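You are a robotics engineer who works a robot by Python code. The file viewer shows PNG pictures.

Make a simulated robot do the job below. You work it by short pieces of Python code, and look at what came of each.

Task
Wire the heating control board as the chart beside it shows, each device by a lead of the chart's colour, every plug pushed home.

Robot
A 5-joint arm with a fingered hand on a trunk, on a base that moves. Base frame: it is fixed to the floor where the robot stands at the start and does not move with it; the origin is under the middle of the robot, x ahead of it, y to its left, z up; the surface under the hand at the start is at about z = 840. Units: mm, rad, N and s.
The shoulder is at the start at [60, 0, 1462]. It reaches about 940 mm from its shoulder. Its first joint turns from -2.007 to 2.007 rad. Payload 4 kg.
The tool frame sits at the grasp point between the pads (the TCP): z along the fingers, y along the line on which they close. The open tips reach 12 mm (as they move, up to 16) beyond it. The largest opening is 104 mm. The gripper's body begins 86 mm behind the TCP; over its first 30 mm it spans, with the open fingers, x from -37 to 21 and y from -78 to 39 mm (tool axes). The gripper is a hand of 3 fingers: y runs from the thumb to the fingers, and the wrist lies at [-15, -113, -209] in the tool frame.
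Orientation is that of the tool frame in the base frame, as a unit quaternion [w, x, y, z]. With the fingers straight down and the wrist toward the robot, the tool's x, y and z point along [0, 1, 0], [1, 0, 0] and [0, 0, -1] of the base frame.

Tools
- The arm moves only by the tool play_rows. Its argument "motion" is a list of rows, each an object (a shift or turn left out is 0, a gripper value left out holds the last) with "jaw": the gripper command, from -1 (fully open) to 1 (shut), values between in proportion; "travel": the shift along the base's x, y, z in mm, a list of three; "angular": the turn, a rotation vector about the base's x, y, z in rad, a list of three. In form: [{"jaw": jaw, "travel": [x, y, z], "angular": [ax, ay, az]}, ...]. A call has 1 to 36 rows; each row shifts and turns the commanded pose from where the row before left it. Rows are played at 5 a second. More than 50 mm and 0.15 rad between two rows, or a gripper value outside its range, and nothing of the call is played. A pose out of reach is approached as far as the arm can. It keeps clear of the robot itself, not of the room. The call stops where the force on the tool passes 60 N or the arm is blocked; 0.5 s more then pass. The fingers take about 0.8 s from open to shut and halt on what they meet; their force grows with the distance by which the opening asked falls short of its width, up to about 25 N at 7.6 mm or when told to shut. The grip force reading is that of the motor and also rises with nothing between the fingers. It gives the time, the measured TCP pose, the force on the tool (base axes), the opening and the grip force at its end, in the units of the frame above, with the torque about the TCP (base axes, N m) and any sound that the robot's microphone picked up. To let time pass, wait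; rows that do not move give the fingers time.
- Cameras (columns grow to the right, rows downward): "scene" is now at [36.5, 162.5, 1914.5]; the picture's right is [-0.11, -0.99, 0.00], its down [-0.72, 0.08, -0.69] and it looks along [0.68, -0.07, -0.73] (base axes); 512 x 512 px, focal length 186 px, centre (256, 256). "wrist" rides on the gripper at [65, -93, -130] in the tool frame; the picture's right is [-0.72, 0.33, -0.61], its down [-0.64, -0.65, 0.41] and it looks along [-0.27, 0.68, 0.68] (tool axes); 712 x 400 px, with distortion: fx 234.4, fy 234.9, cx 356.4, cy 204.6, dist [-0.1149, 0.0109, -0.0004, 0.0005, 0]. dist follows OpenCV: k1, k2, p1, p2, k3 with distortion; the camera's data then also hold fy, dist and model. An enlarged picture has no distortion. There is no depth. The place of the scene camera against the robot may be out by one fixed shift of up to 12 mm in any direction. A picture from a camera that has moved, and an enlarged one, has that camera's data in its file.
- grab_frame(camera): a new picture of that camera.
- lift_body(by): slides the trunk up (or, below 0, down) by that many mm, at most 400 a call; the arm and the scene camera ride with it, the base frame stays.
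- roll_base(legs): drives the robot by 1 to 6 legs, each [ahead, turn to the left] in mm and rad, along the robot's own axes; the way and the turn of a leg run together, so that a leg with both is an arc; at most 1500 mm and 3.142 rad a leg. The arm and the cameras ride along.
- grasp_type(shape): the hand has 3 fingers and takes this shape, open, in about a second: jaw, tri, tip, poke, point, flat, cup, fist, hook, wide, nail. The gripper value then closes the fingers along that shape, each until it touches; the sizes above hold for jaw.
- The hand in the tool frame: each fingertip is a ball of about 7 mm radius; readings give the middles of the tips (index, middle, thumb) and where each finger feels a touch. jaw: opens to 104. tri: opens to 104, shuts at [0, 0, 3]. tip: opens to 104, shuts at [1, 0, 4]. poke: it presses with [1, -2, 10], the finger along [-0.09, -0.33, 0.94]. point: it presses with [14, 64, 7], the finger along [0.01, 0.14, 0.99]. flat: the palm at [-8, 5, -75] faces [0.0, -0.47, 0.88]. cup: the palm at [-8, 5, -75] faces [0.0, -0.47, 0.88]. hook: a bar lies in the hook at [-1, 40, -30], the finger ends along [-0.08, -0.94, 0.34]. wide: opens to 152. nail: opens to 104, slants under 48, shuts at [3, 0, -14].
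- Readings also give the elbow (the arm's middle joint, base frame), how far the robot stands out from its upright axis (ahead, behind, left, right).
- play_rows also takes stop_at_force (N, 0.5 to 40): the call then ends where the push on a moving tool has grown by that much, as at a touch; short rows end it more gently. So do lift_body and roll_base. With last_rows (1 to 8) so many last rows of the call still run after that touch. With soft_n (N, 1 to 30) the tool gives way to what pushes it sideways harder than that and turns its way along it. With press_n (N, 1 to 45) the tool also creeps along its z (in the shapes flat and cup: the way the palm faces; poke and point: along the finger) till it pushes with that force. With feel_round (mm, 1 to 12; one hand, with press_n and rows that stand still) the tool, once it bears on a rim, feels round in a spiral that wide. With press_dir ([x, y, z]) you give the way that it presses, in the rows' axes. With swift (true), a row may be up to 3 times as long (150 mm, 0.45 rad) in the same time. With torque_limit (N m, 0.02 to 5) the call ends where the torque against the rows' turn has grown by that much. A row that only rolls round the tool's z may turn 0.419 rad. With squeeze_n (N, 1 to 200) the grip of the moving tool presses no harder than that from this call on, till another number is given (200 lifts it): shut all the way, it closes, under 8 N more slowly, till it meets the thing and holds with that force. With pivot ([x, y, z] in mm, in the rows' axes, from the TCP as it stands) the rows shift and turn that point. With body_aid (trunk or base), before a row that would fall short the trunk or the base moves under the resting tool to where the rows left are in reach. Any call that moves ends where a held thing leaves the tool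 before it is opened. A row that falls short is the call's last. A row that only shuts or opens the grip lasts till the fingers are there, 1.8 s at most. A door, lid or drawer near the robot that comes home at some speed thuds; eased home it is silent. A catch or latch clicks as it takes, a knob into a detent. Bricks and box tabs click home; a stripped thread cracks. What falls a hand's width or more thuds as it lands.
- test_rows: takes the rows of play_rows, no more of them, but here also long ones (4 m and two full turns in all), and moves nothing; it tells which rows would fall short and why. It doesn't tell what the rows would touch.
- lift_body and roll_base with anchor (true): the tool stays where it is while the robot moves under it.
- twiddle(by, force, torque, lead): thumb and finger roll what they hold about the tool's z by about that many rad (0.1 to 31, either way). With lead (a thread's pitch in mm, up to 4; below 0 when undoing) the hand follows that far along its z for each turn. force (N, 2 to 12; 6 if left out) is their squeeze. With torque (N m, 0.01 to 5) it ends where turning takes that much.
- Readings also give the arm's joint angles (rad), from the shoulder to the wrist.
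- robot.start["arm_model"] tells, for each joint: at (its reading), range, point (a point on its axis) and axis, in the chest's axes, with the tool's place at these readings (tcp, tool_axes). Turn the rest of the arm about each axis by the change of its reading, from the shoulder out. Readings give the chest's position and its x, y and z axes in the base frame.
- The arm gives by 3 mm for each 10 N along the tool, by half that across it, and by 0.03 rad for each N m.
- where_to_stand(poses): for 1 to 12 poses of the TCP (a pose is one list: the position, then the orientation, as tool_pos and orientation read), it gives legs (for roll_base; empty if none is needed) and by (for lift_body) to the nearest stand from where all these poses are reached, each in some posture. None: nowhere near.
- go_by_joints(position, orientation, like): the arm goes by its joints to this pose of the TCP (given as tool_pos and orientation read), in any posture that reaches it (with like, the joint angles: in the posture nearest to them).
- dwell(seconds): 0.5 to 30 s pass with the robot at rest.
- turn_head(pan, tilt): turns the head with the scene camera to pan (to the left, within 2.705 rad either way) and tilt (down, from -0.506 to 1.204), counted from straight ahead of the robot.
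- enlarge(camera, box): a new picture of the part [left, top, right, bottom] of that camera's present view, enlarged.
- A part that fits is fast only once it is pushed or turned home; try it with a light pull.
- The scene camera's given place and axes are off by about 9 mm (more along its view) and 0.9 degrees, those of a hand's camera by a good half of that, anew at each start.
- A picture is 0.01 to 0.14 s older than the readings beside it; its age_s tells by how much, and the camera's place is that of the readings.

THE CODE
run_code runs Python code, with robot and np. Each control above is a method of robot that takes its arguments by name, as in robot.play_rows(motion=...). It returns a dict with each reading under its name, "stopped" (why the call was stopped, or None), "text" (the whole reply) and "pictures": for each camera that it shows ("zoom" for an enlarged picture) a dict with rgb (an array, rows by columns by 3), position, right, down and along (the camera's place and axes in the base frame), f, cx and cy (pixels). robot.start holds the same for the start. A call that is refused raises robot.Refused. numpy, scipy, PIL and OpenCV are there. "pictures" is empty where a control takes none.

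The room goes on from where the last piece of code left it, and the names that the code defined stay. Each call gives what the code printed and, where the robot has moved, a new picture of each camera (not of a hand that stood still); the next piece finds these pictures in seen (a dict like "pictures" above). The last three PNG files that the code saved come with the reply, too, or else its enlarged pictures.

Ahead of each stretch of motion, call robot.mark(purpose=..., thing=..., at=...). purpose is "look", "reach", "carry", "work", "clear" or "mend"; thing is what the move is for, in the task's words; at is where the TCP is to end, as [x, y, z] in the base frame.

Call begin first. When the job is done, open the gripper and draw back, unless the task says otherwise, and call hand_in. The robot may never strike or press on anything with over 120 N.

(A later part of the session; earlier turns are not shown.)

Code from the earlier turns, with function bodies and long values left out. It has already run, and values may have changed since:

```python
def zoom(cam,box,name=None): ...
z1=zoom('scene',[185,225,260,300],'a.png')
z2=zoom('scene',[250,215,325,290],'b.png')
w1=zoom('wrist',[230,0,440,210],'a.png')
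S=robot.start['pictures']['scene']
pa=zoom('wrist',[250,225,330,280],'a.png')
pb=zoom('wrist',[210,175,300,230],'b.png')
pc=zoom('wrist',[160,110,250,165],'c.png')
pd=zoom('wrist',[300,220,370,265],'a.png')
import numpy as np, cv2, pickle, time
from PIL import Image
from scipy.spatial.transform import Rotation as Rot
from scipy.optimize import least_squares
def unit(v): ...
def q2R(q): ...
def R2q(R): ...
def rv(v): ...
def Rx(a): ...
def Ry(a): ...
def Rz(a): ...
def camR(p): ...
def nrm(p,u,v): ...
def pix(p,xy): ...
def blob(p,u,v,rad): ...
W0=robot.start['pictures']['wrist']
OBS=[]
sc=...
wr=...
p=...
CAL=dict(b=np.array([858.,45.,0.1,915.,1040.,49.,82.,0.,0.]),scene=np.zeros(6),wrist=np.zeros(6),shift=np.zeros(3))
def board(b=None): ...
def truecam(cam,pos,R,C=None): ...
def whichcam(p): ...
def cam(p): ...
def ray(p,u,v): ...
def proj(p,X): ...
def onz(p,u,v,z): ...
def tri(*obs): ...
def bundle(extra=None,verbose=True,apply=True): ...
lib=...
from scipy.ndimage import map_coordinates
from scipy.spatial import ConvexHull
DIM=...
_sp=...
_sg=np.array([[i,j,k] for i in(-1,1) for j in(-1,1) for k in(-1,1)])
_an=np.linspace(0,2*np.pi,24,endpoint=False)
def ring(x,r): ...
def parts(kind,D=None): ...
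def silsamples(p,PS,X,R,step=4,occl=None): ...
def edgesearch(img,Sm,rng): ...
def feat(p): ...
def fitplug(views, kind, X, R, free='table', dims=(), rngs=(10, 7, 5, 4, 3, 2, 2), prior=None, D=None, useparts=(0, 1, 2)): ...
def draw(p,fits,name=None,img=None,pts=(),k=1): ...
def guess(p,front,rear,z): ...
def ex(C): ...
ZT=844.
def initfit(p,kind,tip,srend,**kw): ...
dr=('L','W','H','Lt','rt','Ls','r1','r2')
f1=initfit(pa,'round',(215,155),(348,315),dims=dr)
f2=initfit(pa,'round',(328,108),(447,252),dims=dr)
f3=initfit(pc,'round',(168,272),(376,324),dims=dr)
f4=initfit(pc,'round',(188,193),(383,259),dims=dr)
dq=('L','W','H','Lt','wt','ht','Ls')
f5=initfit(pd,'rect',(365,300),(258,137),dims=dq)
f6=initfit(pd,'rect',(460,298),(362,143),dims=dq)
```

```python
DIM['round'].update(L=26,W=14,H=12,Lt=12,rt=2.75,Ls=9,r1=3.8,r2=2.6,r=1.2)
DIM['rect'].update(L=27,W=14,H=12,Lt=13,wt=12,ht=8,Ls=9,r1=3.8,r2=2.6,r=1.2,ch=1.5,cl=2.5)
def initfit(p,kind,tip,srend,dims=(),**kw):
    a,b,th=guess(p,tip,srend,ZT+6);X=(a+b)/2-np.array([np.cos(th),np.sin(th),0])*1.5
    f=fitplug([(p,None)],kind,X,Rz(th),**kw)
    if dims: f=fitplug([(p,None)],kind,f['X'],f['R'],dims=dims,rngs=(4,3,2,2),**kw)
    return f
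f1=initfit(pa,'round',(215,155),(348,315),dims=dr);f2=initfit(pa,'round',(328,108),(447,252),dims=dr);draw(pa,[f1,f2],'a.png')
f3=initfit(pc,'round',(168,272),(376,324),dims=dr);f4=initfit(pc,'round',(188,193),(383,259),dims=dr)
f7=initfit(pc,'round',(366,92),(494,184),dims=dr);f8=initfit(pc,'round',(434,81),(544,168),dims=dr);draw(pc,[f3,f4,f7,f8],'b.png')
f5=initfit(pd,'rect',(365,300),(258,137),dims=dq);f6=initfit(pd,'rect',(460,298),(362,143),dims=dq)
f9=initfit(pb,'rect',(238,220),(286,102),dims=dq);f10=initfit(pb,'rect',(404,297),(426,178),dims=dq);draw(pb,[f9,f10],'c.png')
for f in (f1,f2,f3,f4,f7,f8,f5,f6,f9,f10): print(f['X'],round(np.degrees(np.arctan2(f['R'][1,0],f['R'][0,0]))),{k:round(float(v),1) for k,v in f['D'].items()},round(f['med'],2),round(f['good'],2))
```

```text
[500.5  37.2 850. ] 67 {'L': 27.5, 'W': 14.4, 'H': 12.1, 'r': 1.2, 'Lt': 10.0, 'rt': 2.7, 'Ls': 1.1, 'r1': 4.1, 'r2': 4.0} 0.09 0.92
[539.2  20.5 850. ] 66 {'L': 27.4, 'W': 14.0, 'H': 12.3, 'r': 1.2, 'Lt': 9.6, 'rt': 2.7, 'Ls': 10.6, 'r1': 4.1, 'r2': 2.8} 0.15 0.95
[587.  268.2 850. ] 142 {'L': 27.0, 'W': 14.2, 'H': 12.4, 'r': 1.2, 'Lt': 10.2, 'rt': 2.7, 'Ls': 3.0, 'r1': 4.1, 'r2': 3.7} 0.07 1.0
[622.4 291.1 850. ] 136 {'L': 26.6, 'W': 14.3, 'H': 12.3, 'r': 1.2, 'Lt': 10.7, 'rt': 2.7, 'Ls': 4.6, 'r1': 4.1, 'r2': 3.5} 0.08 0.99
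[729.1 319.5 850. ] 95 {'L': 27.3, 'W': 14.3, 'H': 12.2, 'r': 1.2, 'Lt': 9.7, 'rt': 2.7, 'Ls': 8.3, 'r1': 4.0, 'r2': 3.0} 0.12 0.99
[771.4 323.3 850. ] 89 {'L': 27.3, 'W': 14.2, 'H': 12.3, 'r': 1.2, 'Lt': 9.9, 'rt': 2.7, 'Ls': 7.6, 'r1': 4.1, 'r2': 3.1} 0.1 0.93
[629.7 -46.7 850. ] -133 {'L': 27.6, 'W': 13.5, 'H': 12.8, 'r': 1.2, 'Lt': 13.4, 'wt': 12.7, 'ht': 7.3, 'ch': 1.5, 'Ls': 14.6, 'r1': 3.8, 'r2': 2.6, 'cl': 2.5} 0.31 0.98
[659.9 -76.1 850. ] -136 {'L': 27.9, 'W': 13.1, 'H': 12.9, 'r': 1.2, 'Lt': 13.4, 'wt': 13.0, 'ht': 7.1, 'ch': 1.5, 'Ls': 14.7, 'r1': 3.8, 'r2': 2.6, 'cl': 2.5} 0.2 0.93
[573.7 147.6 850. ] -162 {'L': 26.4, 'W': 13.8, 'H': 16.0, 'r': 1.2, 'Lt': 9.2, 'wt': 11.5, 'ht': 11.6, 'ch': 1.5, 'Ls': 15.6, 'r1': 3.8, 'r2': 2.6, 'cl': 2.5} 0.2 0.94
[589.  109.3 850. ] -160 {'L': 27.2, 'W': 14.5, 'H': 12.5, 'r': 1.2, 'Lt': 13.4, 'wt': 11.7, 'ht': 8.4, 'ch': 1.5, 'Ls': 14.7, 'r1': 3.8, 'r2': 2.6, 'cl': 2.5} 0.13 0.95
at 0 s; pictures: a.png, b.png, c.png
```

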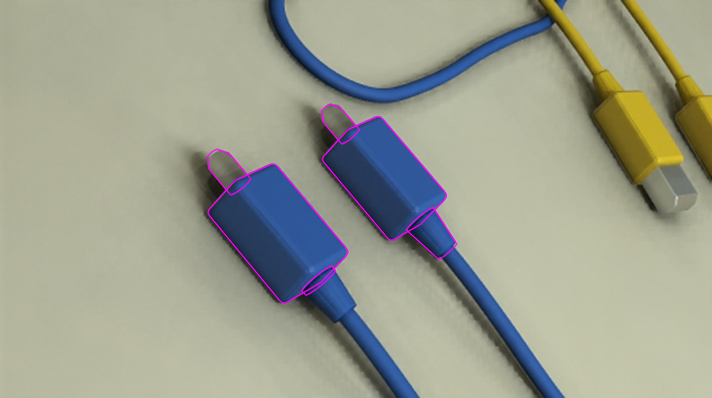

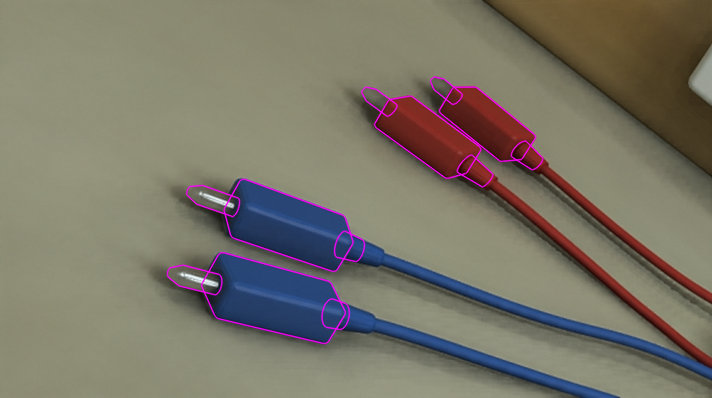

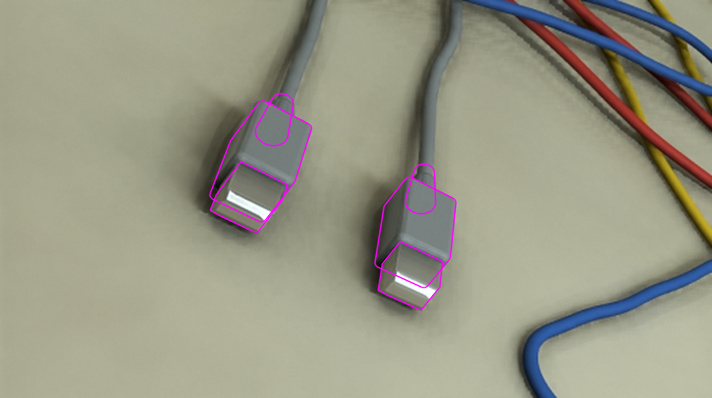

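```python
DIM['round'].update(L=27.5,W=14.3,H=12.4,Lt=10,rt=2.75,Ls=10.5,r1=4.1,r2=2.8,r=1.2)
DIM['rect'].update(L=27.5,W=14.3,H=12.4,Lt=13.5,wt=12,ht=8,Ls=10.5,r1=4.1,r2=2.8,r=1.2,ch=1.3,cl=2.5)
s1=zoom('scene',[208,268,288,348])
for f in (f1,f2,f3,f4,f7,f8,f6,f5,f10): 
    pw=pa if f in () else None
for f,pw in ((f1,pa),(f2,pa),(f3,pc),(f4,pc),(f7,pc),(f8,pc),(f10,pb)):
    g=fitplug([(s1,None)],f['kind'],f['X'],f['R'],rngs=(12,10,8,6,4,4));h=fitplug([(pw,None)],f['kind'],f['X'],f['R'],rngs=(4,3,2))
    print(g['X'],h['X'],tri((s1,*proj(s1,g['X'])),(pw,*proj(pw,h['X']))))
def toB(X):
    P,n,l,o=board();d=np.array(X,float)-o;return np.stack([d@n,d@l,d[...,2]],-1)
def fromB(v):
    P,n,l,o=board();v=np.array(v,float);return o+v[...,0:1]*n+v[...,1:2]*l+v[...,2:3]*np.array([0,0,1.])
def topview(ps,n0=-600,n1=200,l0=560,l1=-960,k=1.0,z=None):
    z=ZT+4 if z is None else z
    N,Lg=np.meshgrid(np.arange(n1,n0,-1/k),np.arange(l0,l1,-1/k),indexing='ij')
    X=fromB(np.stack([N,Lg,np.full_like(N,z)],-1));out=np.zeros(N.shape+(3,),np.uint8)
    for p in ps:
        u=proj(p,X).astype(np.float32);H,W=p['rgb'].shape[:2];m=(u[...,0]>0)&(u[...,1]>0)&(u[...,0]<W-1)&(u[...,1]<H-1)
        out[m]=cv2.remap(p['rgb'],u[...,0],u[...,1],cv2.INTER_LINEAR)[m]
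    for n in range(int(np.ceil(n0/100))*100,int(n1),100):
        y=int((n1-n)*k);cv2.line(out,(0,y),(12,y),(0,0,0),1);cv2.putText(out,str(n),(14,y+4),0,0.4,(0,0,0),1)
        for l in range(int(np.ceil(l1/100))*100,int(l0),100): cv2.drawMarker(out,(int((l0-l)*k),y),(0,0,0),cv2.MARKER_CROSS,5,1)
    for l in range(int(np.ceil(l1/100))*100,int(l0),100):
        x=int((l0-l)*k);cv2.putText(out,str(l),(x-12,out.shape[0]-4),0,0.4,(0,0,0),1)
    return out
tiles=[zoom('scene',[x,y,x+85,y+85]) for x in (180,260,340) for y in (225,300)]
Image.fromarray(topview(tiles)).save('a.png')
wt=[zoom('wrist',[x,y,x+178,y+100]) for x in (150,300) for y in (100,190,280)]
Image.fromarray(topview(wt,l0=450,l1=-450,n1=100,k=1.0)).save('b.png')
```

```text
[500.6  37.1 850. ] [500.4  37.2 850. ] (array([500.7,  37.1, 849.8]), [0.0, 0.0])
[539.3  20.5 850. ] [539.2  20.5 850. ] (array([539.3,  20.5, 849.9]), [0.0, 0.0])
[586.2 268.  850. ] [586.9 268.3 850. ] (array([585.9, 267.9, 850.6]), [0.0, 0.0])
[621.1 290.8 850. ] [622.2 291.3 850. ] (array([620.7, 290.7, 850.8]), [0.1, 0.1])
[726.5 319.2 850. ] [729.1 319.4 850. ] (array([725.9, 318.5, 851.3]), [0.5, 0.5])
[768. 323. 850.] [771.3 323.3 850. ] (array([767.3, 322.2, 851.5]), [0.6, 0.6])
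[592.3 108.7 850. ] [589.2 109.3 850. ] (array([593.6, 109.1, 847.3]), [0.5, 0.5])
at 0 s; pictures: a.png, b.png
```

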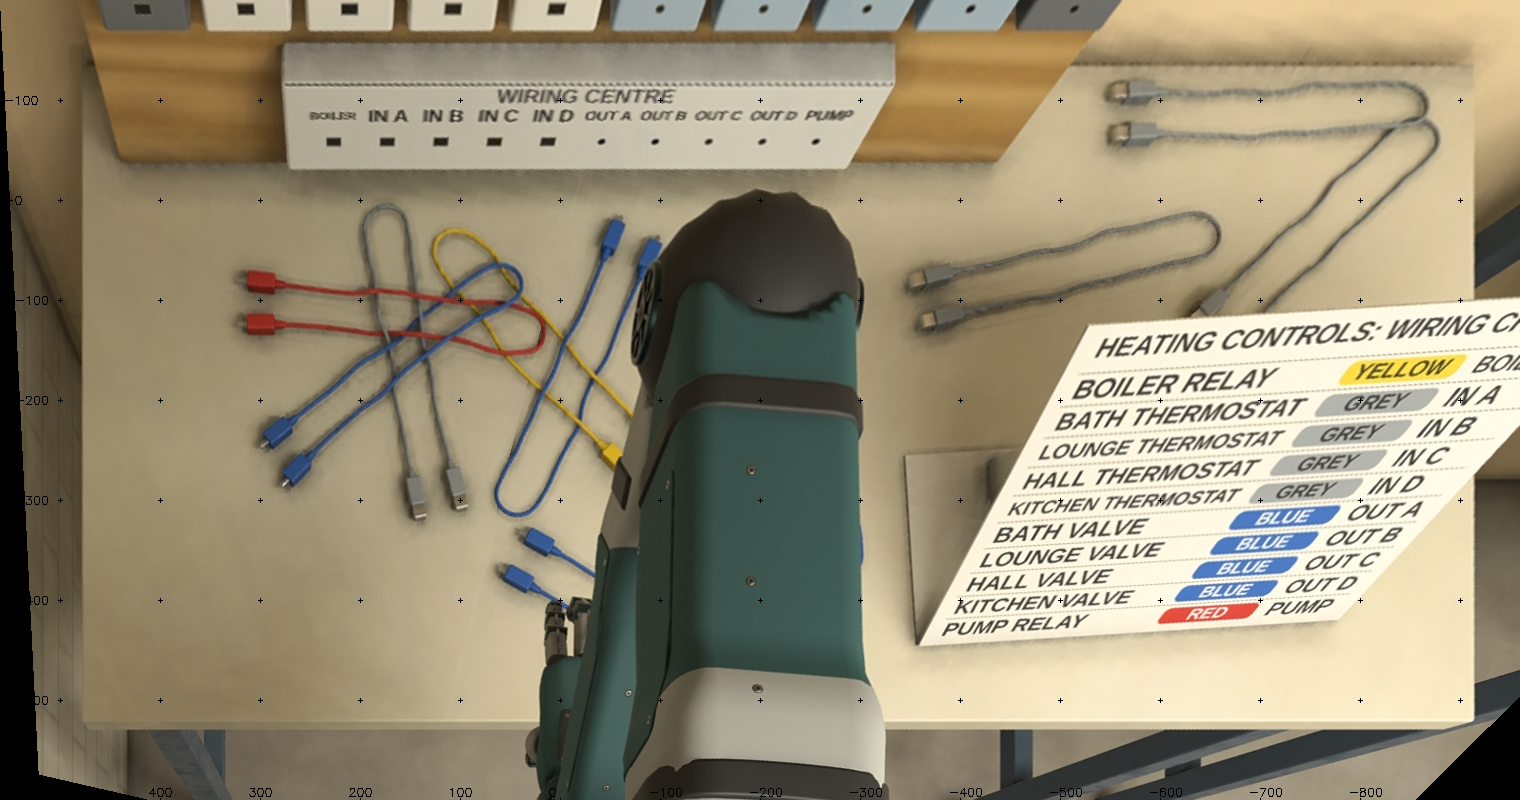

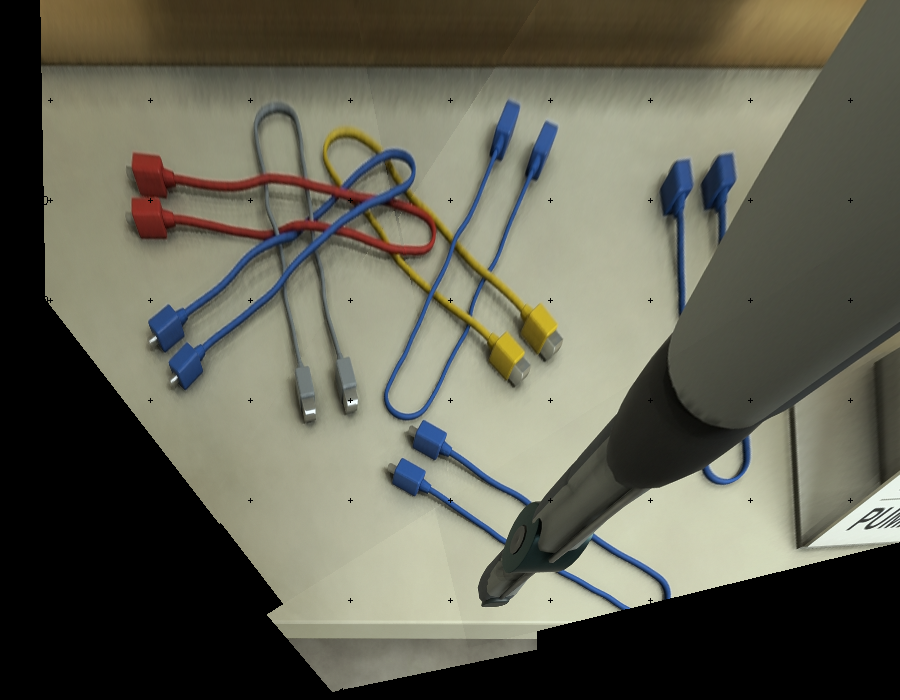

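```python
S0_tiles=tiles
cr=[zoom('wrist',[245,140,325,200]),zoom('wrist',[285,195,345,235])]
Image.fromarray(cr[0]['rgb']).save('b.png');Image.fromarray(cr[1]['rgb']).save('c.png')
robot.mark(purpose='look',thing='own mast and base, room by the table',at=[346,26,1021])
r=robot.turn_head(pan=-1.3,tilt=1.2);print(r['text'])
```

```text
time_s: 1.8
tool_pos: [346.0, 26.5, 1020.7]
orientation: [0.154, 0.687, 0.686, 0.185]
contact_force: [-0.4, 0.5, 0.0]
torque: [-0.01, -0.02, -0.01]
grip_width: 103.6
gripper_force: 0.0
shape: jaw
fingertips: [[6.2, 57.8, 3.1], [-11.0, 58.6, 4.3], [0.0, -58.8, 1.7]]
joint angles: [-0.03, 1.621, 0.0, 2.398, 0.0, -2.011, 0.047]
elbow: [395.6, 11.1, 1408.3]
trunk travel left (down, up): [-975.0, 15.0]
robot x, y, heading: [1.5, 0.9, 0.001]
stands out: [468.0, 286.0, 326.0, 326.0]
chest position: [-0.6, -0.0, 1461.4]
chest axes: [[1.0, 0.0, 0.0], [0.0, 1.0, -0.0001], [0.0, 0.0001, 1.0]]
head pan, tilt: [-1.3, 1.199]
at 2 s; pictures: scene, wrist, b.png, c.png
```

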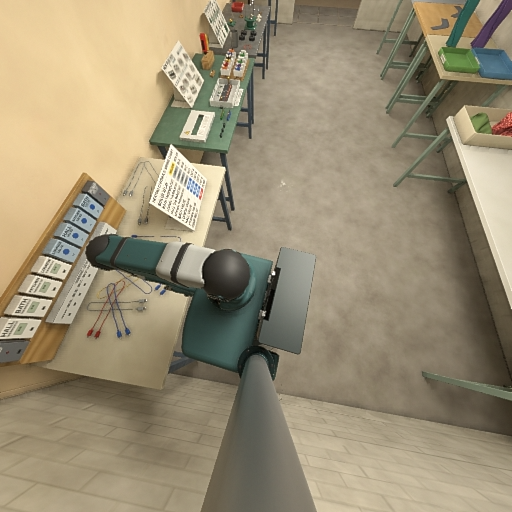

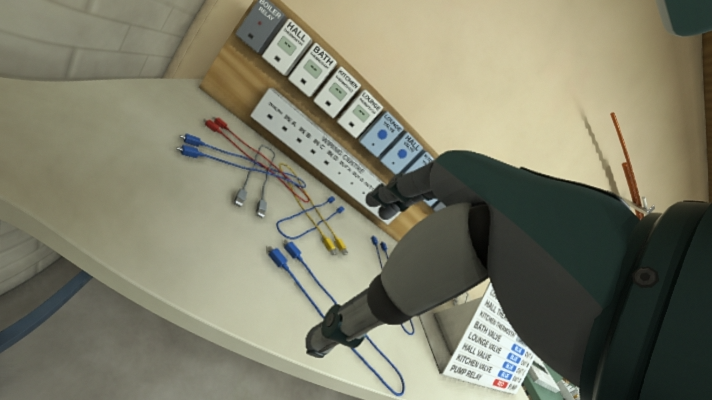

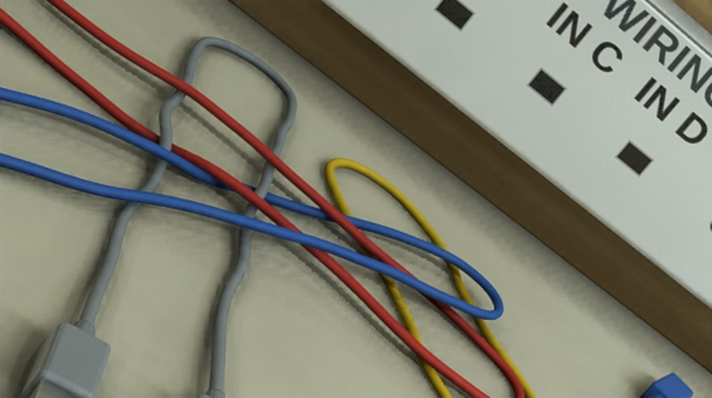

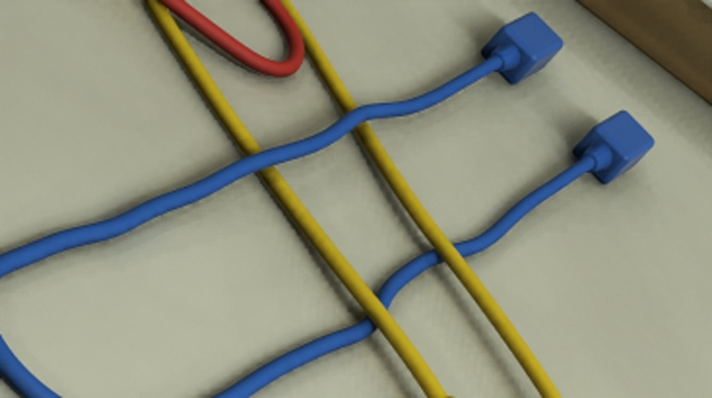

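```python
S2=seen['scene'];print({a:b for a,b in S2.items() if a!='rgb'})
for z in (1400,1450,1500,1550):
    print(z,[onz(S2,u,v,z) for u,v in [(281,248),(316,253),(301,353),(258,343)]])
print('wall',[toB(onz(S2,u,v,0)) for u,v in [(200,379),(300,398),(500,432)]])
print('legs',[toB(onz(S2,u,v,0)) for u,v in [(231,228),(236,203),(423,375),(394,185),(195,362)]])
print('chart top',tri((S2,171,145),(S,392,258)),tri((S2,151,202),(S,333,274)))
print(toB(tri((S2,171,145),(S,392,258))[0]),toB(tri((S2,151,202),(S,333,274))[0]))
zoom('scene',[170,220,330,400],'a.png')
zoom('scene',[85,270,155,340],'b.png')
zoom('scene',[110,145,190,230],'c.png')
```

```text
{'position': array([ -42.6,  110.4, 1882.8]), 'right': array([-1. , -0.3,  0. ]), 'down': array([-0.2,  0.9, -0.4]), 'along': array([ 0.1, -0.4, -0.9]), 'f': 186.1, 'cx': 256.0, 'cy': 256.0, 'age_s': 0.038}
1400 [array([ -57.9, -125.2, 1400. ]), array([-156.3, -135.6, 1400. ]), array([-157.8,  123.2, 1400. ]), array([ -56.5,  128.3, 1400. ])]
1450 [array([ -56.3, -101.4, 1450. ]), array([-144.4, -110.7, 1450. ]), array([-145.8,  121.2, 1450. ]), array([ -55. ,  125.8, 1450. ])]
1500 [array([ -54.7,  -77.6, 1500. ]), array([-132.6,  -85.8, 1500. ]), array([-133.8,  119.2, 1500. ]), array([ -53.5,  123.3, 1500. ])]
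1550 [array([ -53.1,  -53.8, 1550. ]), array([-120.8,  -61. , 1550. ]), array([-121.8,  117.2, 1550. ]), array([ -52.1,  120.8, 1550. ])]
wall [array([-506.7,  619.5,    0. ]), array([-1366.5,   623.5,     0. ]), array([-2953.7,   604.6,     0. ])]
legs [array([-467.4, -881.6,    0. ]), array([ -456.5, -1236.6,     0. ]), array([-2415.4,   294.7,     0. ]), array([-2417.7, -1837.4,     0. ]), array([-429.1,  501.8,    0. ])]
chart top (array([ 734.9, -792.7, 1064. ]), [1.2, 1.2]) (array([ 645.9, -361.5, 1078.1]), [0.2, 0.2])
[-233.  -807.5 1064. ] [-276.5 -369.3 1078.1]
at 2 s; pictures: a.png, b.png, c.png
```

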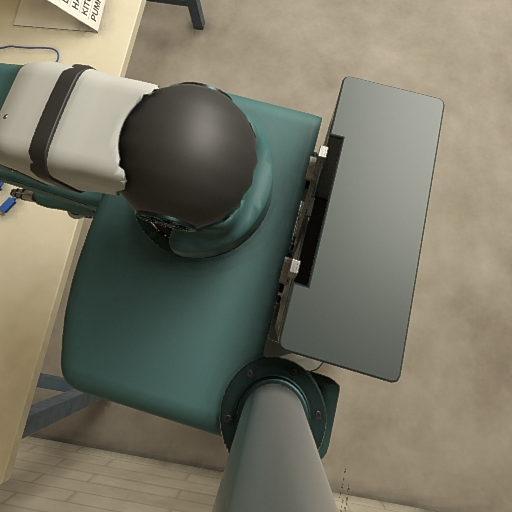

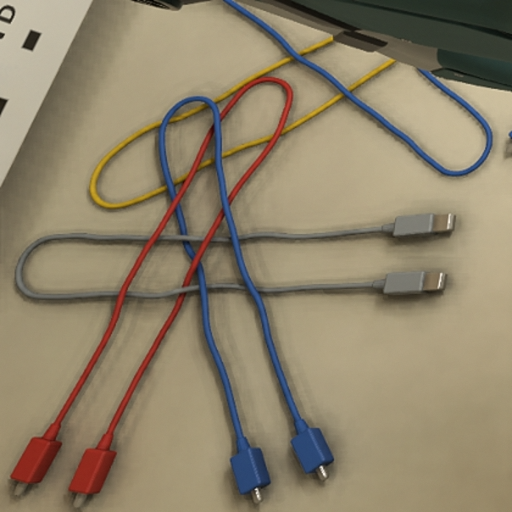

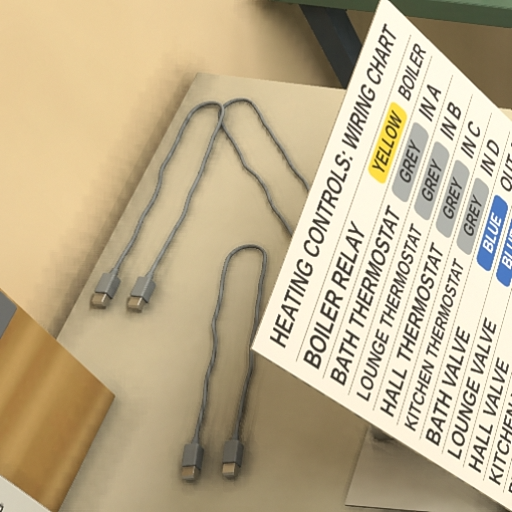

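```python
lib=r'''
AM=robot.start['arm_model'];JI=[0,1,3,5,6]
_pt=np.array(AM['point']);_ax=np.array(AM['axis']);_at=np.array(AM['at']);RNG=np.array(AM['range'])[JI]
_U,_,_V=np.linalg.svd(np.array(AM['tool_axes']).T);_Rt=_U@_V
AX=unit(_Rt.T@_ax[6]);WR=_Rt.T@(_pt[5]-np.array(AM['tcp']))
_ua=_pt[3]-_pt[1];_fa=_pt[5]-_pt[3];_h=np.array([np.cos(-_at[0]),np.sin(-_at[0]),0])
L1=np.hypot(_ua@_h,_ua[2]);L2=np.hypot(_fa@_h,_fa[2])
O1=np.arctan2(-_ua[2],_ua@_h)-_at[1];O2=np.arctan2(-_fa[2],_fa@_h)-_at[1]-_at[3];O3=np.arctan2(-_ax[6][2],_ax[6]@_h)-_at[1]-_at[3]-_at[5]
R0=(Rz(-_at[0])@Ry(O3+_at[1]+_at[3]+_at[5])@Rx(_at[6])).T@_Rt
ST={}
def upd(r):
    ST['r']=r;ST['p']=np.array(r['tool_pos'],float);ST['R']=q2R(r['orientation']);ST['q']=np.array(r['joint angles'])[JI]
    c=np.array(r['chest position'],float);a=np.array(r['chest axes'],float);ST['hd']=np.arctan2(a[0,1],a[0,0]);ST['sh']=c+a[0]*60;ST['chest']=c
    return r
def Rof(psi,phi,rho): return Rz(psi)@Ry(phi)@Rx(rho)@R0
def pose(p,phi,rho,sh=None):
    sh=ST['sh'] if sh is None else sh
    w=Ry(phi)@Rx(rho)@R0@WR;d=np.array(p[:2])-sh[:2];r=np.hypot(*d)
    psi=np.arctan2(d[1],d[0])-np.arcsin(np.clip(-w[1]/r,-1,1))
    return Rof(psi,phi,rho)
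def wrap(a): return (a+np.pi)%(2*np.pi)-np.pi
def angles(p,R,sh=None):
    sh=ST['sh'] if sh is None else sh
    w=p+R@WR-sh;psi=np.arctan2(w[1],w[0]);A=Rz(-psi)@R@AX;phi=np.arctan2(-A[2],A[0])
    M=Ry(-phi)@Rz(-psi)@R@R0.T
    return psi,phi,np.arctan2(M[2,1]-M[1,2],M[1,1]+M[2,2]),np.arcsin(A[1])
def joints(p,R,sh=None,hd=None):
    sh=ST['sh'] if sh is None else sh;hd=ST['hd'] if hd is None else hd
    psi,phi,rho,err=angles(p,R,sh);w=p+R@WR-sh;r=np.hypot(w[0],w[1]);D=np.hypot(r,w[2])
    c=(D*D-L1*L1-L2*L2)/(2*L1*L2);e=np.arccos(np.clip(c,-1,1))
    a1=np.arctan2(-w[2],r)-np.arctan2(L2*np.sin(e),L1+L2*np.cos(e));a2=a1+e
    q2=a1-O1;q4=a2-O2-q2;q=np.array([-wrap(psi-hd),q2,q4,wrap(phi-O3-q2-q4),rho])
    el=sh+L1*np.array([np.cos(a1)*np.cos(psi),np.cos(a1)*np.sin(psi),-np.sin(a1)])
    m=min((q-RNG[:,0]).min(),(RNG[:,1]-q).min(),(L1+L2-D)/100)
    return q,m,el,D
'''
open('lib3.py','w').write(lib);exec(lib)
upd(r)
np.set_printoptions(precision=3)
print(AX,WR,L1,L2,O1,O2,O3);print(R0);print(angles(ST['p'],ST['R']),joints(ST['p'],ST['R']))
np.set_printoptions(precision=1)
for u,v in [(675,36),(712,34),(660,5)]:
    o,d=ray(W0,u,v);print([o+d*(y-o[1])/d[1] for y in (0,-50,-100)])
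robot.mark(purpose='reach',thing='plug of the blue lead on top of the heap',at=[640,26,1021])
r=upd(robot.grasp_type(shape='tip'));print(r['fingertips'],r['grip_width'])
r=upd(robot.turn_head(pan=-0.2,tilt=1.0))
```

```text
[0.    0.602 0.799] [ -15.058 -113.509 -209.241] 341.38148601251305 356.55419648332634 -1.4610582529029341 -1.6757760405090822 -1.570853957891818
[[ 0.     0.602  0.799]
 [ 1.    -0.     0.   ]
 [ 0.     0.799 -0.602]]
(np.float64(0.04466680298820483), np.float64(0.4403215710031388), np.float64(0.053751813901239634), np.float64(-0.013801362837030325)) (array([-0.045,  1.617,  2.399, -2.005,  0.054]), np.float64(0.00173834365472203), array([ 396.28 ,   15.057, 1408.233]), np.float64(321.7003865066196))
[array([ 311.5,    0. , 1235.9]), array([ 375.5,  -50. , 1316.7]), array([ 439.5, -100. , 1397.5])]
[array([ 297.4,    0. , 1228.7]), array([ 353.2,  -50. , 1305.4]), array([ 409.1, -100. , 1382.1])]
[array([ 342.3,    0. , 1272.7]), array([ 424. ,  -50. , 1374.7]), array([ 505.7, -100. , 1476.7])]
[[1.3, 57.7, 2.8], [-8.6, -3.3, -46.4], [0.0, -58.8, 1.7]] 103.1
at 4 s; pictures: scene, wrist
```

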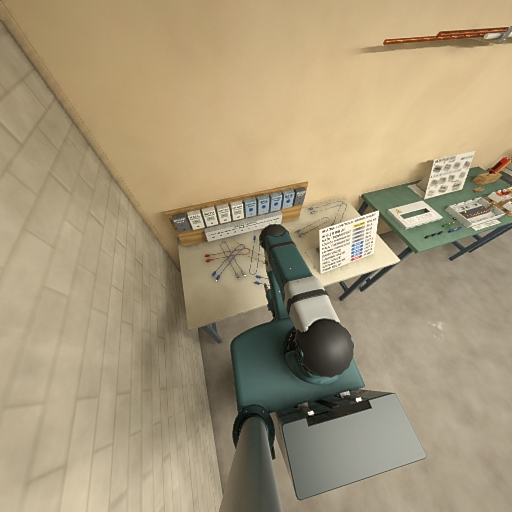

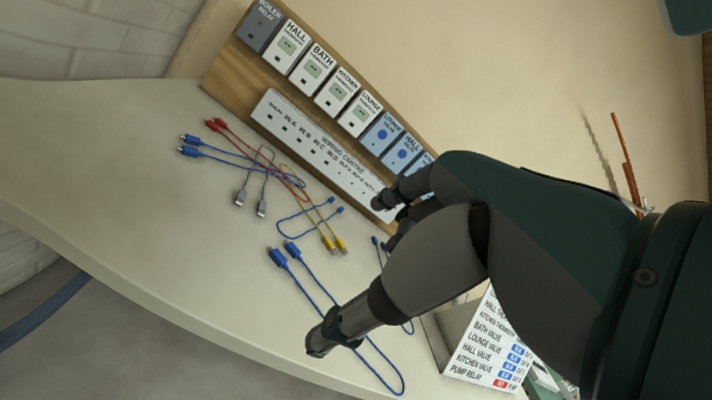

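```python
lib=r'''
D2R=np.pi/180;UP=np.array([0,0,1.])
PINCH=np.array([0.6,0,4.3])
def graspR(th,a,s,beta=0.):
    # plug heading th (base), lean a, s=+1: index finger on the plug's left
    e=np.array([np.cos(th),np.sin(th),0]);l=np.cross(UP,e);y=s*l;z=np.sin(a)*e-np.cos(a)*UP
    R=np.array([np.cross(y,z),y,z]).T
    return rv(e*(-s*beta))@R
def grasps(X,th,sh=None,hd=None,beta=0.):
    out=[]
    for s in(1,-1):
        A=np.arange(-75,76,1.)*D2R
        def er(a):
            R=graspR(th,a,s,beta);return angles(X-R@PINCH,R,sh)[3]
        E=np.array([er(a) for a in A])
        for i in np.where(E[:-1]*E[1:]<=0)[0]:
            a=A[i]+(A[i+1]-A[i])*E[i]/(E[i]-E[i+1]);R=graspR(th,a,s,beta);p=X-R@PINCH
            q,m,el,D=joints(p,R,sh,hd);psi,phi,rho,_=angles(p,R,sh)
            out.append(dict(s=s,a=a,p=p,R=R,phi=phi,rho=rho,q=q,m=m,D=D,th=th))
    return out
def gstr(g): return '(%s %s a=%d m=%.2f)'%('L' if g['s']>0 else 'R','fwd' if g['phi']<np.pi/2 else 'rev',round(g['a']/D2R),g['m'])
'''
open('lib4.py','w').write(lib);exec(lib)
PL={'b1a':(-268,263,136),'b1b':(-233,282,130),'ra':(-124,300,89),'rb':(-82,300,83),'g1a':(-295,145,-168),'g1b':(-285,103,-166),'ya':(-262,-55,-139),'yb':(-235,-88,-142),'b2a':(-38,-53,-15),'b2b':(-60,-90,-20),'b3a':(-378,43,61),'b3b':(-342,20,60),'b4a':(-90,-228,-5),'b4b':(-85,-270,-5),'g2a':(-77,-372,103),'g2b':(-118,-382,103),'g3a':(108,-575,90),'g3b':(66,-575,90),'g4a':(-105,-650,135)}
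yaw=CAL['b'][2]
for sn,sl in [(-540,20),(-470,15),(-480,-60),(-440,-230),(-440,-410)]:
    sh=fromB([sn,sl,1420]);print('station',sn,sl)
    print('  '+'\n  '.join(k+' '+' '.join(gstr(g) for g in grasps(fromB([v[0],v[1],ZT+8]),v[2]*D2R+yaw,sh,yaw)) for k,v in PL.items()))
```

```text
station -540 20
  b1a (L rev a=2 m=-0.10) (R fwd a=-4 m=0.55)
  b1b (L rev a=-2 m=-0.07) (R fwd a=-1 m=0.64)
  ra (L rev a=-38 m=-0.96) (R fwd a=27 m=0.88)
  rb (L rev a=-44 m=-1.45) (R fwd a=31 m=0.98)
  g1a 
  g1b 
  ya (L fwd a=-23 m=0.44) (R rev a=43 m=0.64)
  yb (L fwd a=-22 m=0.49) (R rev a=38 m=0.50)
  b2a 
  b2b 
  b3a (L rev a=-70 m=0.55) (R fwd a=21 m=0.25)
  b3b (L rev a=-42 m=0.84) (R fwd a=17 m=0.34)
  b4a 
  b4b 
  g2a (R fwd a=-65 m=0.87)
  g2b 
  g3a (L rev a=47 m=-4.41) (R fwd a=-41 m=-1.15)
  g3b (L rev a=52 m=-4.27) (R fwd a=-44 m=-0.86)
  g4a 
station -470 15
  b1a (L rev a=-7 m=0.06) (R fwd a=1 m=0.46)
  b1b (L rev a=-10 m=0.13) (R fwd a=4 m=0.54)
  ra (L rev a=-51 m=-0.90) (R fwd a=33 m=0.75)
  rb (L rev a=-57 m=-1.39) (R fwd a=37 m=0.84)
  g1a 
  g1b 
  ya (L fwd a=-18 m=0.35) (R rev a=41 m=0.82)
  yb (L fwd a=-17 m=0.39) (R rev a=35 m=0.71)
  b2a 
  b2b 
  b3a (R rev a=21 m=-1.13)
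  b3b (L rev a=-67 m=0.74) (R rev a=15 m=-1.00)
  b4a 
  b4b 
  g2a 
  g2b 
  g3a (L rev a=56 m=-4.16) (R fwd a=-46 m=-0.65)
  g3b (L rev a=64 m=-4.13) (R fwd a=-51 m=-0.40)
  g4a 
station -480 -60
  b1a (L rev a=-11 m=0.18) (R fwd a=6 m=0.60)
  b1b (L rev a=-14 m=0.26) (R fwd a=8 m=0.68)
  ra (L rev a=-68 m=-1.92) (R fwd a=42 m=0.91)
  rb (R fwd a=48 m=0.90)
  g1a (R fwd a=-57 m=0.09)
  g1b 
  ya (L fwd a=-39 m=0.17)
  yb (L fwd a=-34 m=0.32)
  b2a 
  b2b 
  b3a 
  b3b (R rev a=50 m=-0.92)
  b4a 
  b4b 
  g2a (R fwd a=-55 m=0.74)
  g2b (R fwd a=-67 m=0.49)
  g3a (L rev a=45 m=-3.43) (R fwd a=-39 m=-0.32)
  g3b (L rev a=50 m=-3.30) (R fwd a=-42 m=-0.04)
  g4a 
station -440 -230
  b1a (L rev a=-24 m=-0.72) (R fwd a=17 m=0.78)
  b1b (L rev a=-28 m=-1.08) (R fwd a=20 m=0.83)
  ra 
  rb 
  g1a (L rev a=33 m=0.27) (R fwd a=-27 m=0.62)
  g1b (L rev a=44 m=0.21) (R fwd a=-34 m=0.56)
  ya 
  yb 
  b2a (L fwd a=55 m=0.55)
  b2b (L fwd a=51 m=0.52)
  b3a 
  b3b 
  b4a 
  b4b 
  g2a (L rev a=35 m=0.31) (R fwd a=-29 m=0.60)
  g2b (L rev a=43 m=0.34) (R fwd a=-33 m=0.54)
  g3a (L rev a=30 m=-1.80) (R fwd a=-27 m=0.70)
  g3b (L rev a=33 m=-1.56) (R fwd a=-29 m=0.99)
  g4a 
station -440 -410
  b1a (L rev a=-29 m=-2.39) (R fwd a=22 m=0.32)
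  b1b (L rev a=-34 m=-2.78) (R fwd a=26 m=0.12)
  ra 
  rb 
  g1a (L rev a=23 m=-0.97) (R fwd a=-21 m=0.63)
  g1b (L rev a=28 m=-0.76) (R fwd a=-25 m=0.66)
  ya 
  yb 
  b2a (L fwd a=28 m=0.99) (R rev a=-32 m=-0.87)
  b2b (L fwd a=24 m=0.87) (R rev a=-27 m=-0.40)
  b3a 
  b3b 
  b4a 
  b4b 
  g2a (L rev a=4 m=-0.02) (R fwd a=-6 m=0.55)
  g2b (L rev a=5 m=-0.00) (R fwd a=-7 m=0.47)
  g3a (L rev a=13 m=-0.79) (R fwd a=-13 m=1.16)
  g3b (L rev a=14 m=-0.45) (R fwd a=-14 m=1.00)
  g4a
at 4 s; pictures: none, as the robot has not moved
```

```python
P,n_,l_,o_=board()
names=['boilerR','hall','bath','kitchen','lounge','loungeV','hallV','kitchenV','bathV','pumpR','BOILER','INA','INB','INC','IND','OUTA','OUTB','OUTC','OUTD','PUMP']
for sn,sl in [(-440,-200),(-440,-250),(-440,-300),(-440,-340),(-440,-380),(-440,-420),(-480,-380)]:
    sh=fromB([sn,sl,1420]);print('station',sn,sl)
    print('  '+' '.join(names[k]+''.join('(%d,%.2f)'%(g['a']/D2R,g['m']) for g in grasps(P[k]-n_*16,yaw,sh,yaw) if g['s']>0) for k in (0,1,2,3,4,10,11,12,13,14)))
```

```text
station -440 -200
  boilerR(31,0.99) hall(37,0.91) bath(45,0.65) kitchen(60,0.47) lounge BOILER(43,0.98) INA(50,0.87) INB(60,0.68) INC IND
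station -440 -250
  boilerR(29,0.60) hall(33,1.02) bath(40,0.80) kitchen(50,0.56) lounge(72,0.44) BOILER(38,1.08) INA(43,0.98) INB(50,0.87) INC(60,0.68) IND
station -440 -300
  boilerR(27,0.16) hall(30,0.89) bath(36,0.97) kitchen(43,0.69) lounge(56,0.49) BOILER(35,0.91) INA(38,1.08) INB(43,0.98) INC(50,0.87) IND(60,0.68)
station -440 -340
  boilerR(25,-0.19) hall(28,0.55) bath(33,1.02) kitchen(39,0.82) lounge(49,0.58) BOILER(32,0.61) INA(35,0.98) INB(39,1.09) INC(45,0.96) IND(52,0.85)
station -440 -380
  boilerR(24,-0.55) hall(27,0.20) bath(31,0.93) kitchen(36,0.95) lounge(44,0.68) BOILER(30,0.31) INA(33,0.69) INB(36,1.05) INC(40,1.07) IND(46,0.93)
station -440 -420
  boilerR(23,-0.91) hall(25,-0.16) bath(29,0.58) kitchen(33,1.02) lounge(40,0.80) BOILER(28,-0.01) INA(30,0.38) INB(33,0.76) INC(37,1.06) IND(41,1.04)
station -480 -380
  boilerR(26,-0.71) hall(29,0.03) bath(34,0.75) kitchen(40,1.04) lounge(49,0.77) BOILER(33,0.13) INA(36,0.50) INB(40,0.86) INC(45,1.14) IND(52,1.04)
at 4 s; pictures: none, as the robot has not moved
```

```python
def onn(p,u,v,n0):
    o,d=ray(p,u,v);P,n,l,ob=board();t=(n0-(o-ob)@n)/(d@n);return toB(o+t*d)
print('dev top/bot',onn(z1,33,194,0),onn(z1,62,285,0),onn(z2,481,131,0),onn(z2,452,215,0))
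print('WC',onn(z1,232,296,0),onn(z1,245,353,0),onn(z2,311,272,0),onn(z2,301,334,0))
print('board',onn(z1,79,376,35),onn(z2,492,85,35),onn(z2,421,308,35), toB(onz(z2,486,73,1165)))
S3=seen['scene']
zc=zoom('scene',[305,200,390,285],'a.png')
zh=zoom('scene',[240,250,320,330],'b.png')
```

```text
dev top/bot [  -0.   410.9 1148.8] [   0.   414.2 1031.4] [  -0.  -412.  1141.3] [  -0.  -409.7 1032.3]
WC [  0.  267.5 977.1] [  0.  267.  887.6] [  -0.  -266.   982.3] [  -0.  -270.4  885.4]
board [ 35.  438.3 854.3] [  35.  -434.2 1166. ] [  35.  -434.4  850.2] [  55.  -438.2 1165. ]
at 4 s; pictures: a.png, b.png
```

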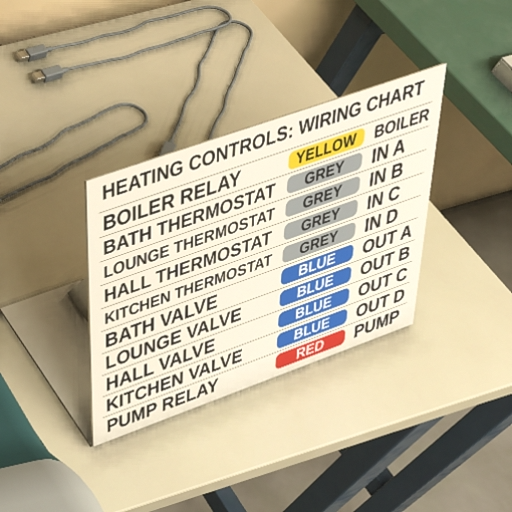

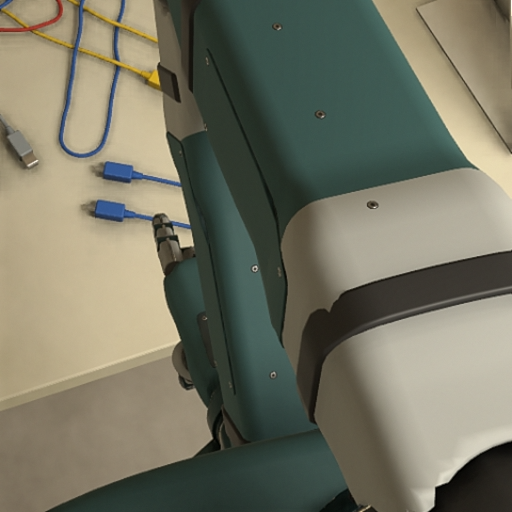

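```python
lib=r'''
from scipy.interpolate import PchipInterpolator
BOXES={'board':([35,-440,800],[60,440,1168]),'dev':([0,-415,1030],[40,415,1150]),'wc':([0,-272,884],[40,272,984]),'wall':([150,-3000,0],[400,3000,3000]),'lwall':([-3000,615,0],[400,900,3000])}
CHART=np.array([[-445,-357,846],[-420,-780,846],[-250,-790,1080],[-276,-362,1080]],float)
_u,_v=np.meshgrid(np.linspace(0,1,44),np.linspace(0,1,30));_u=_u.reshape(-1,1);_v=_v.reshape(-1,1)
def chartpts(): return (CHART[0]*(1-_u)+CHART[1]*_u)*(1-_v)+(CHART[3]*(1-_u)+CHART[2]*_u)*_v
from scipy.spatial import cKDTree
CT=cKDTree(chartpts())
def spheres(p,R,op=24,sh=None,hd=None):
    sh=ST['sh'] if sh is None else sh
    h=op/2+7
    S=[('tip',[1,h,4],7),('tip',[0,-h,4],7),('idx',[3,h+8,-17],10),('idx',[6,max(h+14,36),-42],12),('idx',[9,32,-70],14),('thb',[0,-h-9,-18],10),('thb',[0,-max(h+17,40),-45],13),('thb',[-3,-50,-78],21),('mid',[-9,-3,-46],9),('mid',[-13,18,-38],13),('mid',[-14,28,-65],14),
       ('palm',[-8,10,-100],29),('palm',[-8,-20,-105],30),('palm',[-8,-50,-108],29),('hand',[-12,-45,-135],42),('hand',[-14,-78,-168],46),('wrist',WR,52),('cam',[65,-93,-130],22)]
    C=[p+R@np.array(c,float) for _,c,_ in S];rr=[s[2] for s in S];nm=[s[0] for s in S]
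    q,m,el,D=joints(p,R,sh,hd);w=p+R@WR
    for t in np.linspace(0.15,1,7): C.append(w+(el-w)*t);rr.append(52+8*t);nm.append('fore')
    for t in np.linspace(0.25,1,4): C.append(el+(sh-el)*t);rr.append(62);nm.append('upper')
    return np.array(C),np.array(rr),nm,q,m
def clear(p,R,op=24,sh=None,hd=None):
    C,rr,nm,q,m=spheres(p,R,op,sh,hd);B=toB(C);out={}
    for k,(lo,hi) in BOXES.items():
        d=np.linalg.norm(np.maximum(np.maximum(np.array(lo)-B,B-np.array(hi)),0),axis=1)-rr;i=np.argmin(d);out[k]=(d[i],nm[i])
    d=CT.query(B)[0]-rr;i=np.argmin(d);out['chart']=(d[i],nm[i])
    d=(B[:,2]-ZT-rr);out['tips']=(d[:2].min(),'tip');i=2+np.argmin(d[2:]);out['table']=(d[i],nm[i])
    out['joint']=(m*100,str(np.round(q,2)))
    return out
def cstr(o,lim=30): return '; '.join('%s %.0f %s'%(k,v[0],v[1]) for k,v in o.items() if v[0]<lim)
def cur():
    psi,phi,rho,e=angles(ST['p'],ST['R']);q=ST['q']
    return np.r_[ST['p'],O3+q[1]+q[2]+q[3],q[4]]
def W_(p,R):
    psi,phi,rho,e=angles(p,R);return np.r_[p,phi,rho]
def path(ways,v=36.,w=0.125,vend=None,start=None):
    # ways: list of [x,y,z,phi,rho]; smooth path through them, eased at both ends
    Wp=np.array([cur() if start is None else start]+[np.array(x,float) for x in ways])
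    sc=np.array([1,1,1,v/w,v/w]);d=np.linalg.norm(np.diff(Wp*sc,axis=0),axis=1);t=np.r_[0,np.cumsum(np.maximum(d,1e-3)**0.7)]
    f=PchipInterpolator(t,Wp) if len(Wp)>2 else (lambda x:Wp[0]+(Wp[1]-Wp[0])*(np.array(x)[:,None]/t[-1]))
    Q=f(np.linspace(0,t[-1],400));Rs=Rot.from_matrix([pose(q[:3],q[3],q[4]) for q in Q])
    ds=np.maximum(np.linalg.norm(np.diff(Q[:,:3],axis=0),axis=1),(Rs[1:]*Rs[:-1].inv()).magnitude()*v/w)
    ds=np.maximum(ds,np.abs(np.diff(Q[:,3:],axis=0)).max(1)*v/w*0.8);s=np.r_[0,np.cumsum(ds)];T=s[-1]
    ve=v*0.25 if vend is None else vend;acc=v*0.3
    sp=np.minimum(np.minimum(v,np.sqrt((v*0.3)**2+2*acc*s)),np.sqrt(ve**2+2*acc*0.6*(T-s)))
    tt=np.r_[0,np.cumsum(ds/(0.5*(sp[1:]+sp[:-1])))];N=max(1,int(np.ceil(tt[-1])))
    ti=np.linspace(0,tt[-1],N+1)
    Qi=np.array([np.interp(ti,tt,Q[:,j]) for j in range(5)]).T
    return [(q[:3],pose(q[:3],q[3],q[4])) for q in Qi]
def rows_of(PS,jaw=None):
    rows=[];N=len(PS)-1
    for i in range(N):
        r={'travel':[float(x) for x in PS[i+1][0]-PS[i][0]],'angular':[float(x) for x in Rot.from_matrix(PS[i+1][1]@PS[i][1].T).as_rotvec()]}
        j=jaw(i,N) if callable(jaw) else jaw
        if j is not None: r['jaw']=float(j)
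        rows.append(r)
    return rows
def check(PS,op=24,lim=30):
    best={}
    for i,(p,R) in enumerate(PS[1:]):
        for k,vv in clear(p,R,op).items():
            if k not in best or vv[0]<best[k][0]: best[k]=(vv[0],vv[1]+'@%d'%(i+1))
    print('rows',len(PS)-1,'|',cstr(best,lim));return best
def J(op): return float(np.clip(1-2*op/103.1,-1,1))
LOG=[]
def say(r):
    print('t',r['time_s'],'stop:',r['stopped'],'B',np.round(toB(r['tool_pos']),1),'F',r['contact_force'],'w',r['grip_width'],'gf',r['gripper_force'],[l for l in r['text'].split('\n') if any(k in l.lower() for k in('sound','click','short','touch','thud','heard','mean','felt','left the'))])
def play(rows,quiet=False,**kw):
    for i in range(0,len(rows),36):
        r=upd(robot.play_rows(motion=rows[i:i+36],**kw));LOG.append(r['text'])
        if r['stopped']: break
    if not quiet: say(r)
    return r
def go(ways,jaw=None,op=24,dry=False,v=36.,w=0.125,vend=None,minc=1.0,**kw):
    PS=path(ways,v,w,vend);b=check(PS,op)
    if dry: return PS
    bad={k:x for k,x in b.items() if x[0]<(minc if k not in('tips','joint') else -1.5)}
    if bad: raise RuntimeError('clearance %s'%bad)
    r=play(rows_of(PS,jaw),**kw);print('   miss',np.round(ST['p']-PS[-1][0],1),np.round(Rot.from_matrix(ST['R']@PS[-1][1].T).as_rotvec()*1000));return r
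def grab(c): return robot.grab_frame(camera=c)['pictures'][c]
def zoomat(c,X,half=None,name=None,full=None):
    p=grab(c) if full is None else full;u=proj(p,X);H,W=p['rgb'].shape[:2]
    hw=half or W/12;hh=hw*H/W;u=[np.clip(u[0],hw,W-hw),np.clip(u[1],hh,H-hh)]
    return zoom(c,[float(u[0]-hw),float(u[1]-hh),float(u[0]+hw),float(u[1]+hh)],name)
VIEW=[1]
def addview(c,ks=range(20),tol=6,store=True):
    full=grab(c);P,n,l,o=board();vid=VIEW[0];VIEW[0]+=1;H,W=full['rgb'].shape[:2];got=[];zs=[];cp,cR=cam(full)
    for k in ks:
        cc=(P[k]-cp)@cR
        if cc[2]<0.35*np.linalg.norm(cc): continue
        u=proj(full,P[k])
        if not(12<u[0]<W-12 and 12<u[1]<H-12): continue
        dist=np.linalg.norm(cc);p=None
        for z in zs:
            uu=proj(z,P[k]);m=z['f']/dist*16
            if m<uu[0]<z['rgb'].shape[1]-m and m<uu[1]<z['rgb'].shape[0]-m: p=z
        if p is None: p=zoomat(c,P[k],half=None if dist>250 else W/7,full=full);zs.append(p)
        uu=proj(p,P[k]);sc=p['f']/cc[2];hs=7 if k%10<5 else 3.2
        cs=proj(p,np.array([P[k]+a*hs*l+b*(5 if k%10<5 else 3.2)*UP for a,b in((1,1),(1,-1),(-1,-1),(-1,1))]))
        ar=cv2.contourArea(cs.astype(np.float32))*(1 if k%10<5 else np.pi/4)
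        b=blob(p,*uu,np.abs(cs-uu).max()+4.5*sc)
        if b is None or not 0.65<b[2]/ar<1.25 or np.hypot(b[0]-uu[0],b[1]-uu[1])>tol*sc: continue
        got.append(dict(cam=c,view=vid,pos=np.array(p['position']),R=camR(p),k=k,xy=nrm(p,b[0],b[1]),f=min(p['f'],1500),ratio=b[2]/ar,err=(np.array(b[:2])-uu)/sc))
    if store and len(got)>=2: OBS.extend(got)
    print(c,'sockets',' '.join('%d(%.1f,%.1f|%.2f)'%(g['k'],*g['err'],g['ratio']) for g in got))
    return got
'''
open('lib5.py','w').write(lib);exec(lib)
addview('scene')
robot.mark(purpose='reach',thing='the leads on the table',at=[668,26,1021])
r=upd(robot.roll_base(legs=[[322,0]]));print(r['text'])
addview('scene');addview('wrist')
```

```text
scene sockets 0(-0.0,-0.0|0.73) 1(0.0,-0.1|0.89) 2(-0.0,-0.2|0.87) 3(-0.0,-0.4|0.88) 4(0.0,-0.5|0.87) 5(0.0,-0.6|1.01) 6(0.1,-0.7|0.99) 7(0.1,-0.8|1.03) 8(0.2,-0.9|0.96) 9(0.2,-1.0|0.80) 10(0.1,-0.1|0.88) 11(0.1,-0.2|0.88) 12(0.2,-0.3|0.87) 13(0.2,-0.3|0.87) 14(0.1,-0.4|0.88) 15(0.2,-0.4|1.02) 16(0.2,-0.5|1.04) 17(0.2,-0.5|1.10) 18(0.3,-0.6|1.10) 19(0.4,-0.8|1.04)
time_s: 6.4
tool_pos: [668.5, 24.7, 1020.1]
orientation: [0.154, 0.687, 0.686, 0.184]
contact_force: [0.2, 0.5, -0.3]
torque: [0.01, 0.03, 0.01]
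grip_width: 104.0
gripper_force: 0.0
shape: tip
fingertips: [[-0.2, 58.0, 2.2], [-9.4, -3.9, -47.4], [-0.9, -60.5, 2.1]]
joint angles: [-0.03, 1.621, 0.0, 2.398, 0.0, -2.009, 0.047]
elbow: [717.2, 9.7, 1406.7]
trunk travel left (down, up): [-975.0, 15.0]
robot x, y, heading: [323.9, 1.6, -0.0]
stands out: [471.0, 286.0, 326.0, 326.0]
chest position: [325.2, -0.3, 1462.1]
chest axes: [[1.0, -0.0007, -0.0023], [0.0007, 1.0, 0.0], [0.0023, 0.0, 1.0]]
head pan, tilt: [-0.201, 0.998]
scene sockets 0(-2.5,0.7|0.72) 1(-2.5,0.6|0.87) 2(-2.4,0.5|0.88) 3(-2.3,0.3|0.88) 4(-2.2,0.2|0.87) 5(-2.1,0.1|1.05) 8(-1.8,-0.2|1.03) 9(-1.7,-0.4|0.87) 10(-2.2,0.6|0.88) 11(-2.1,0.6|0.89) 12(-2.1,0.4|0.87) 13(-2.0,0.4|0.88) 14(-2.1,0.2|0.88) 15(-2.0,0.3|1.08)
wrist sockets 1(-2.7,-2.8|0.92) 2(-2.4,-2.5|0.93) 3(-2.0,-2.2|0.90) 4(-1.9,-1.9|0.89) 5(-1.7,-1.7|1.06) 10(-2.2,-2.2|0.87) 11(-2.1,-2.1|0.89) 12(-2.0,-2.0|0.88) 13(-2.0,-1.9|0.88) 14(-2.0,-2.0|0.88) 15(-2.0,-1.8|1.13) 16(-2.0,-1.8|1.14) 17(-2.0,-1.7|1.14) 18(-1.9,-1.6|1.13)
at 6 s; pictures: scene, wrist, 080_zoom.png, 081_zoom.png, 082_zoom.png
```

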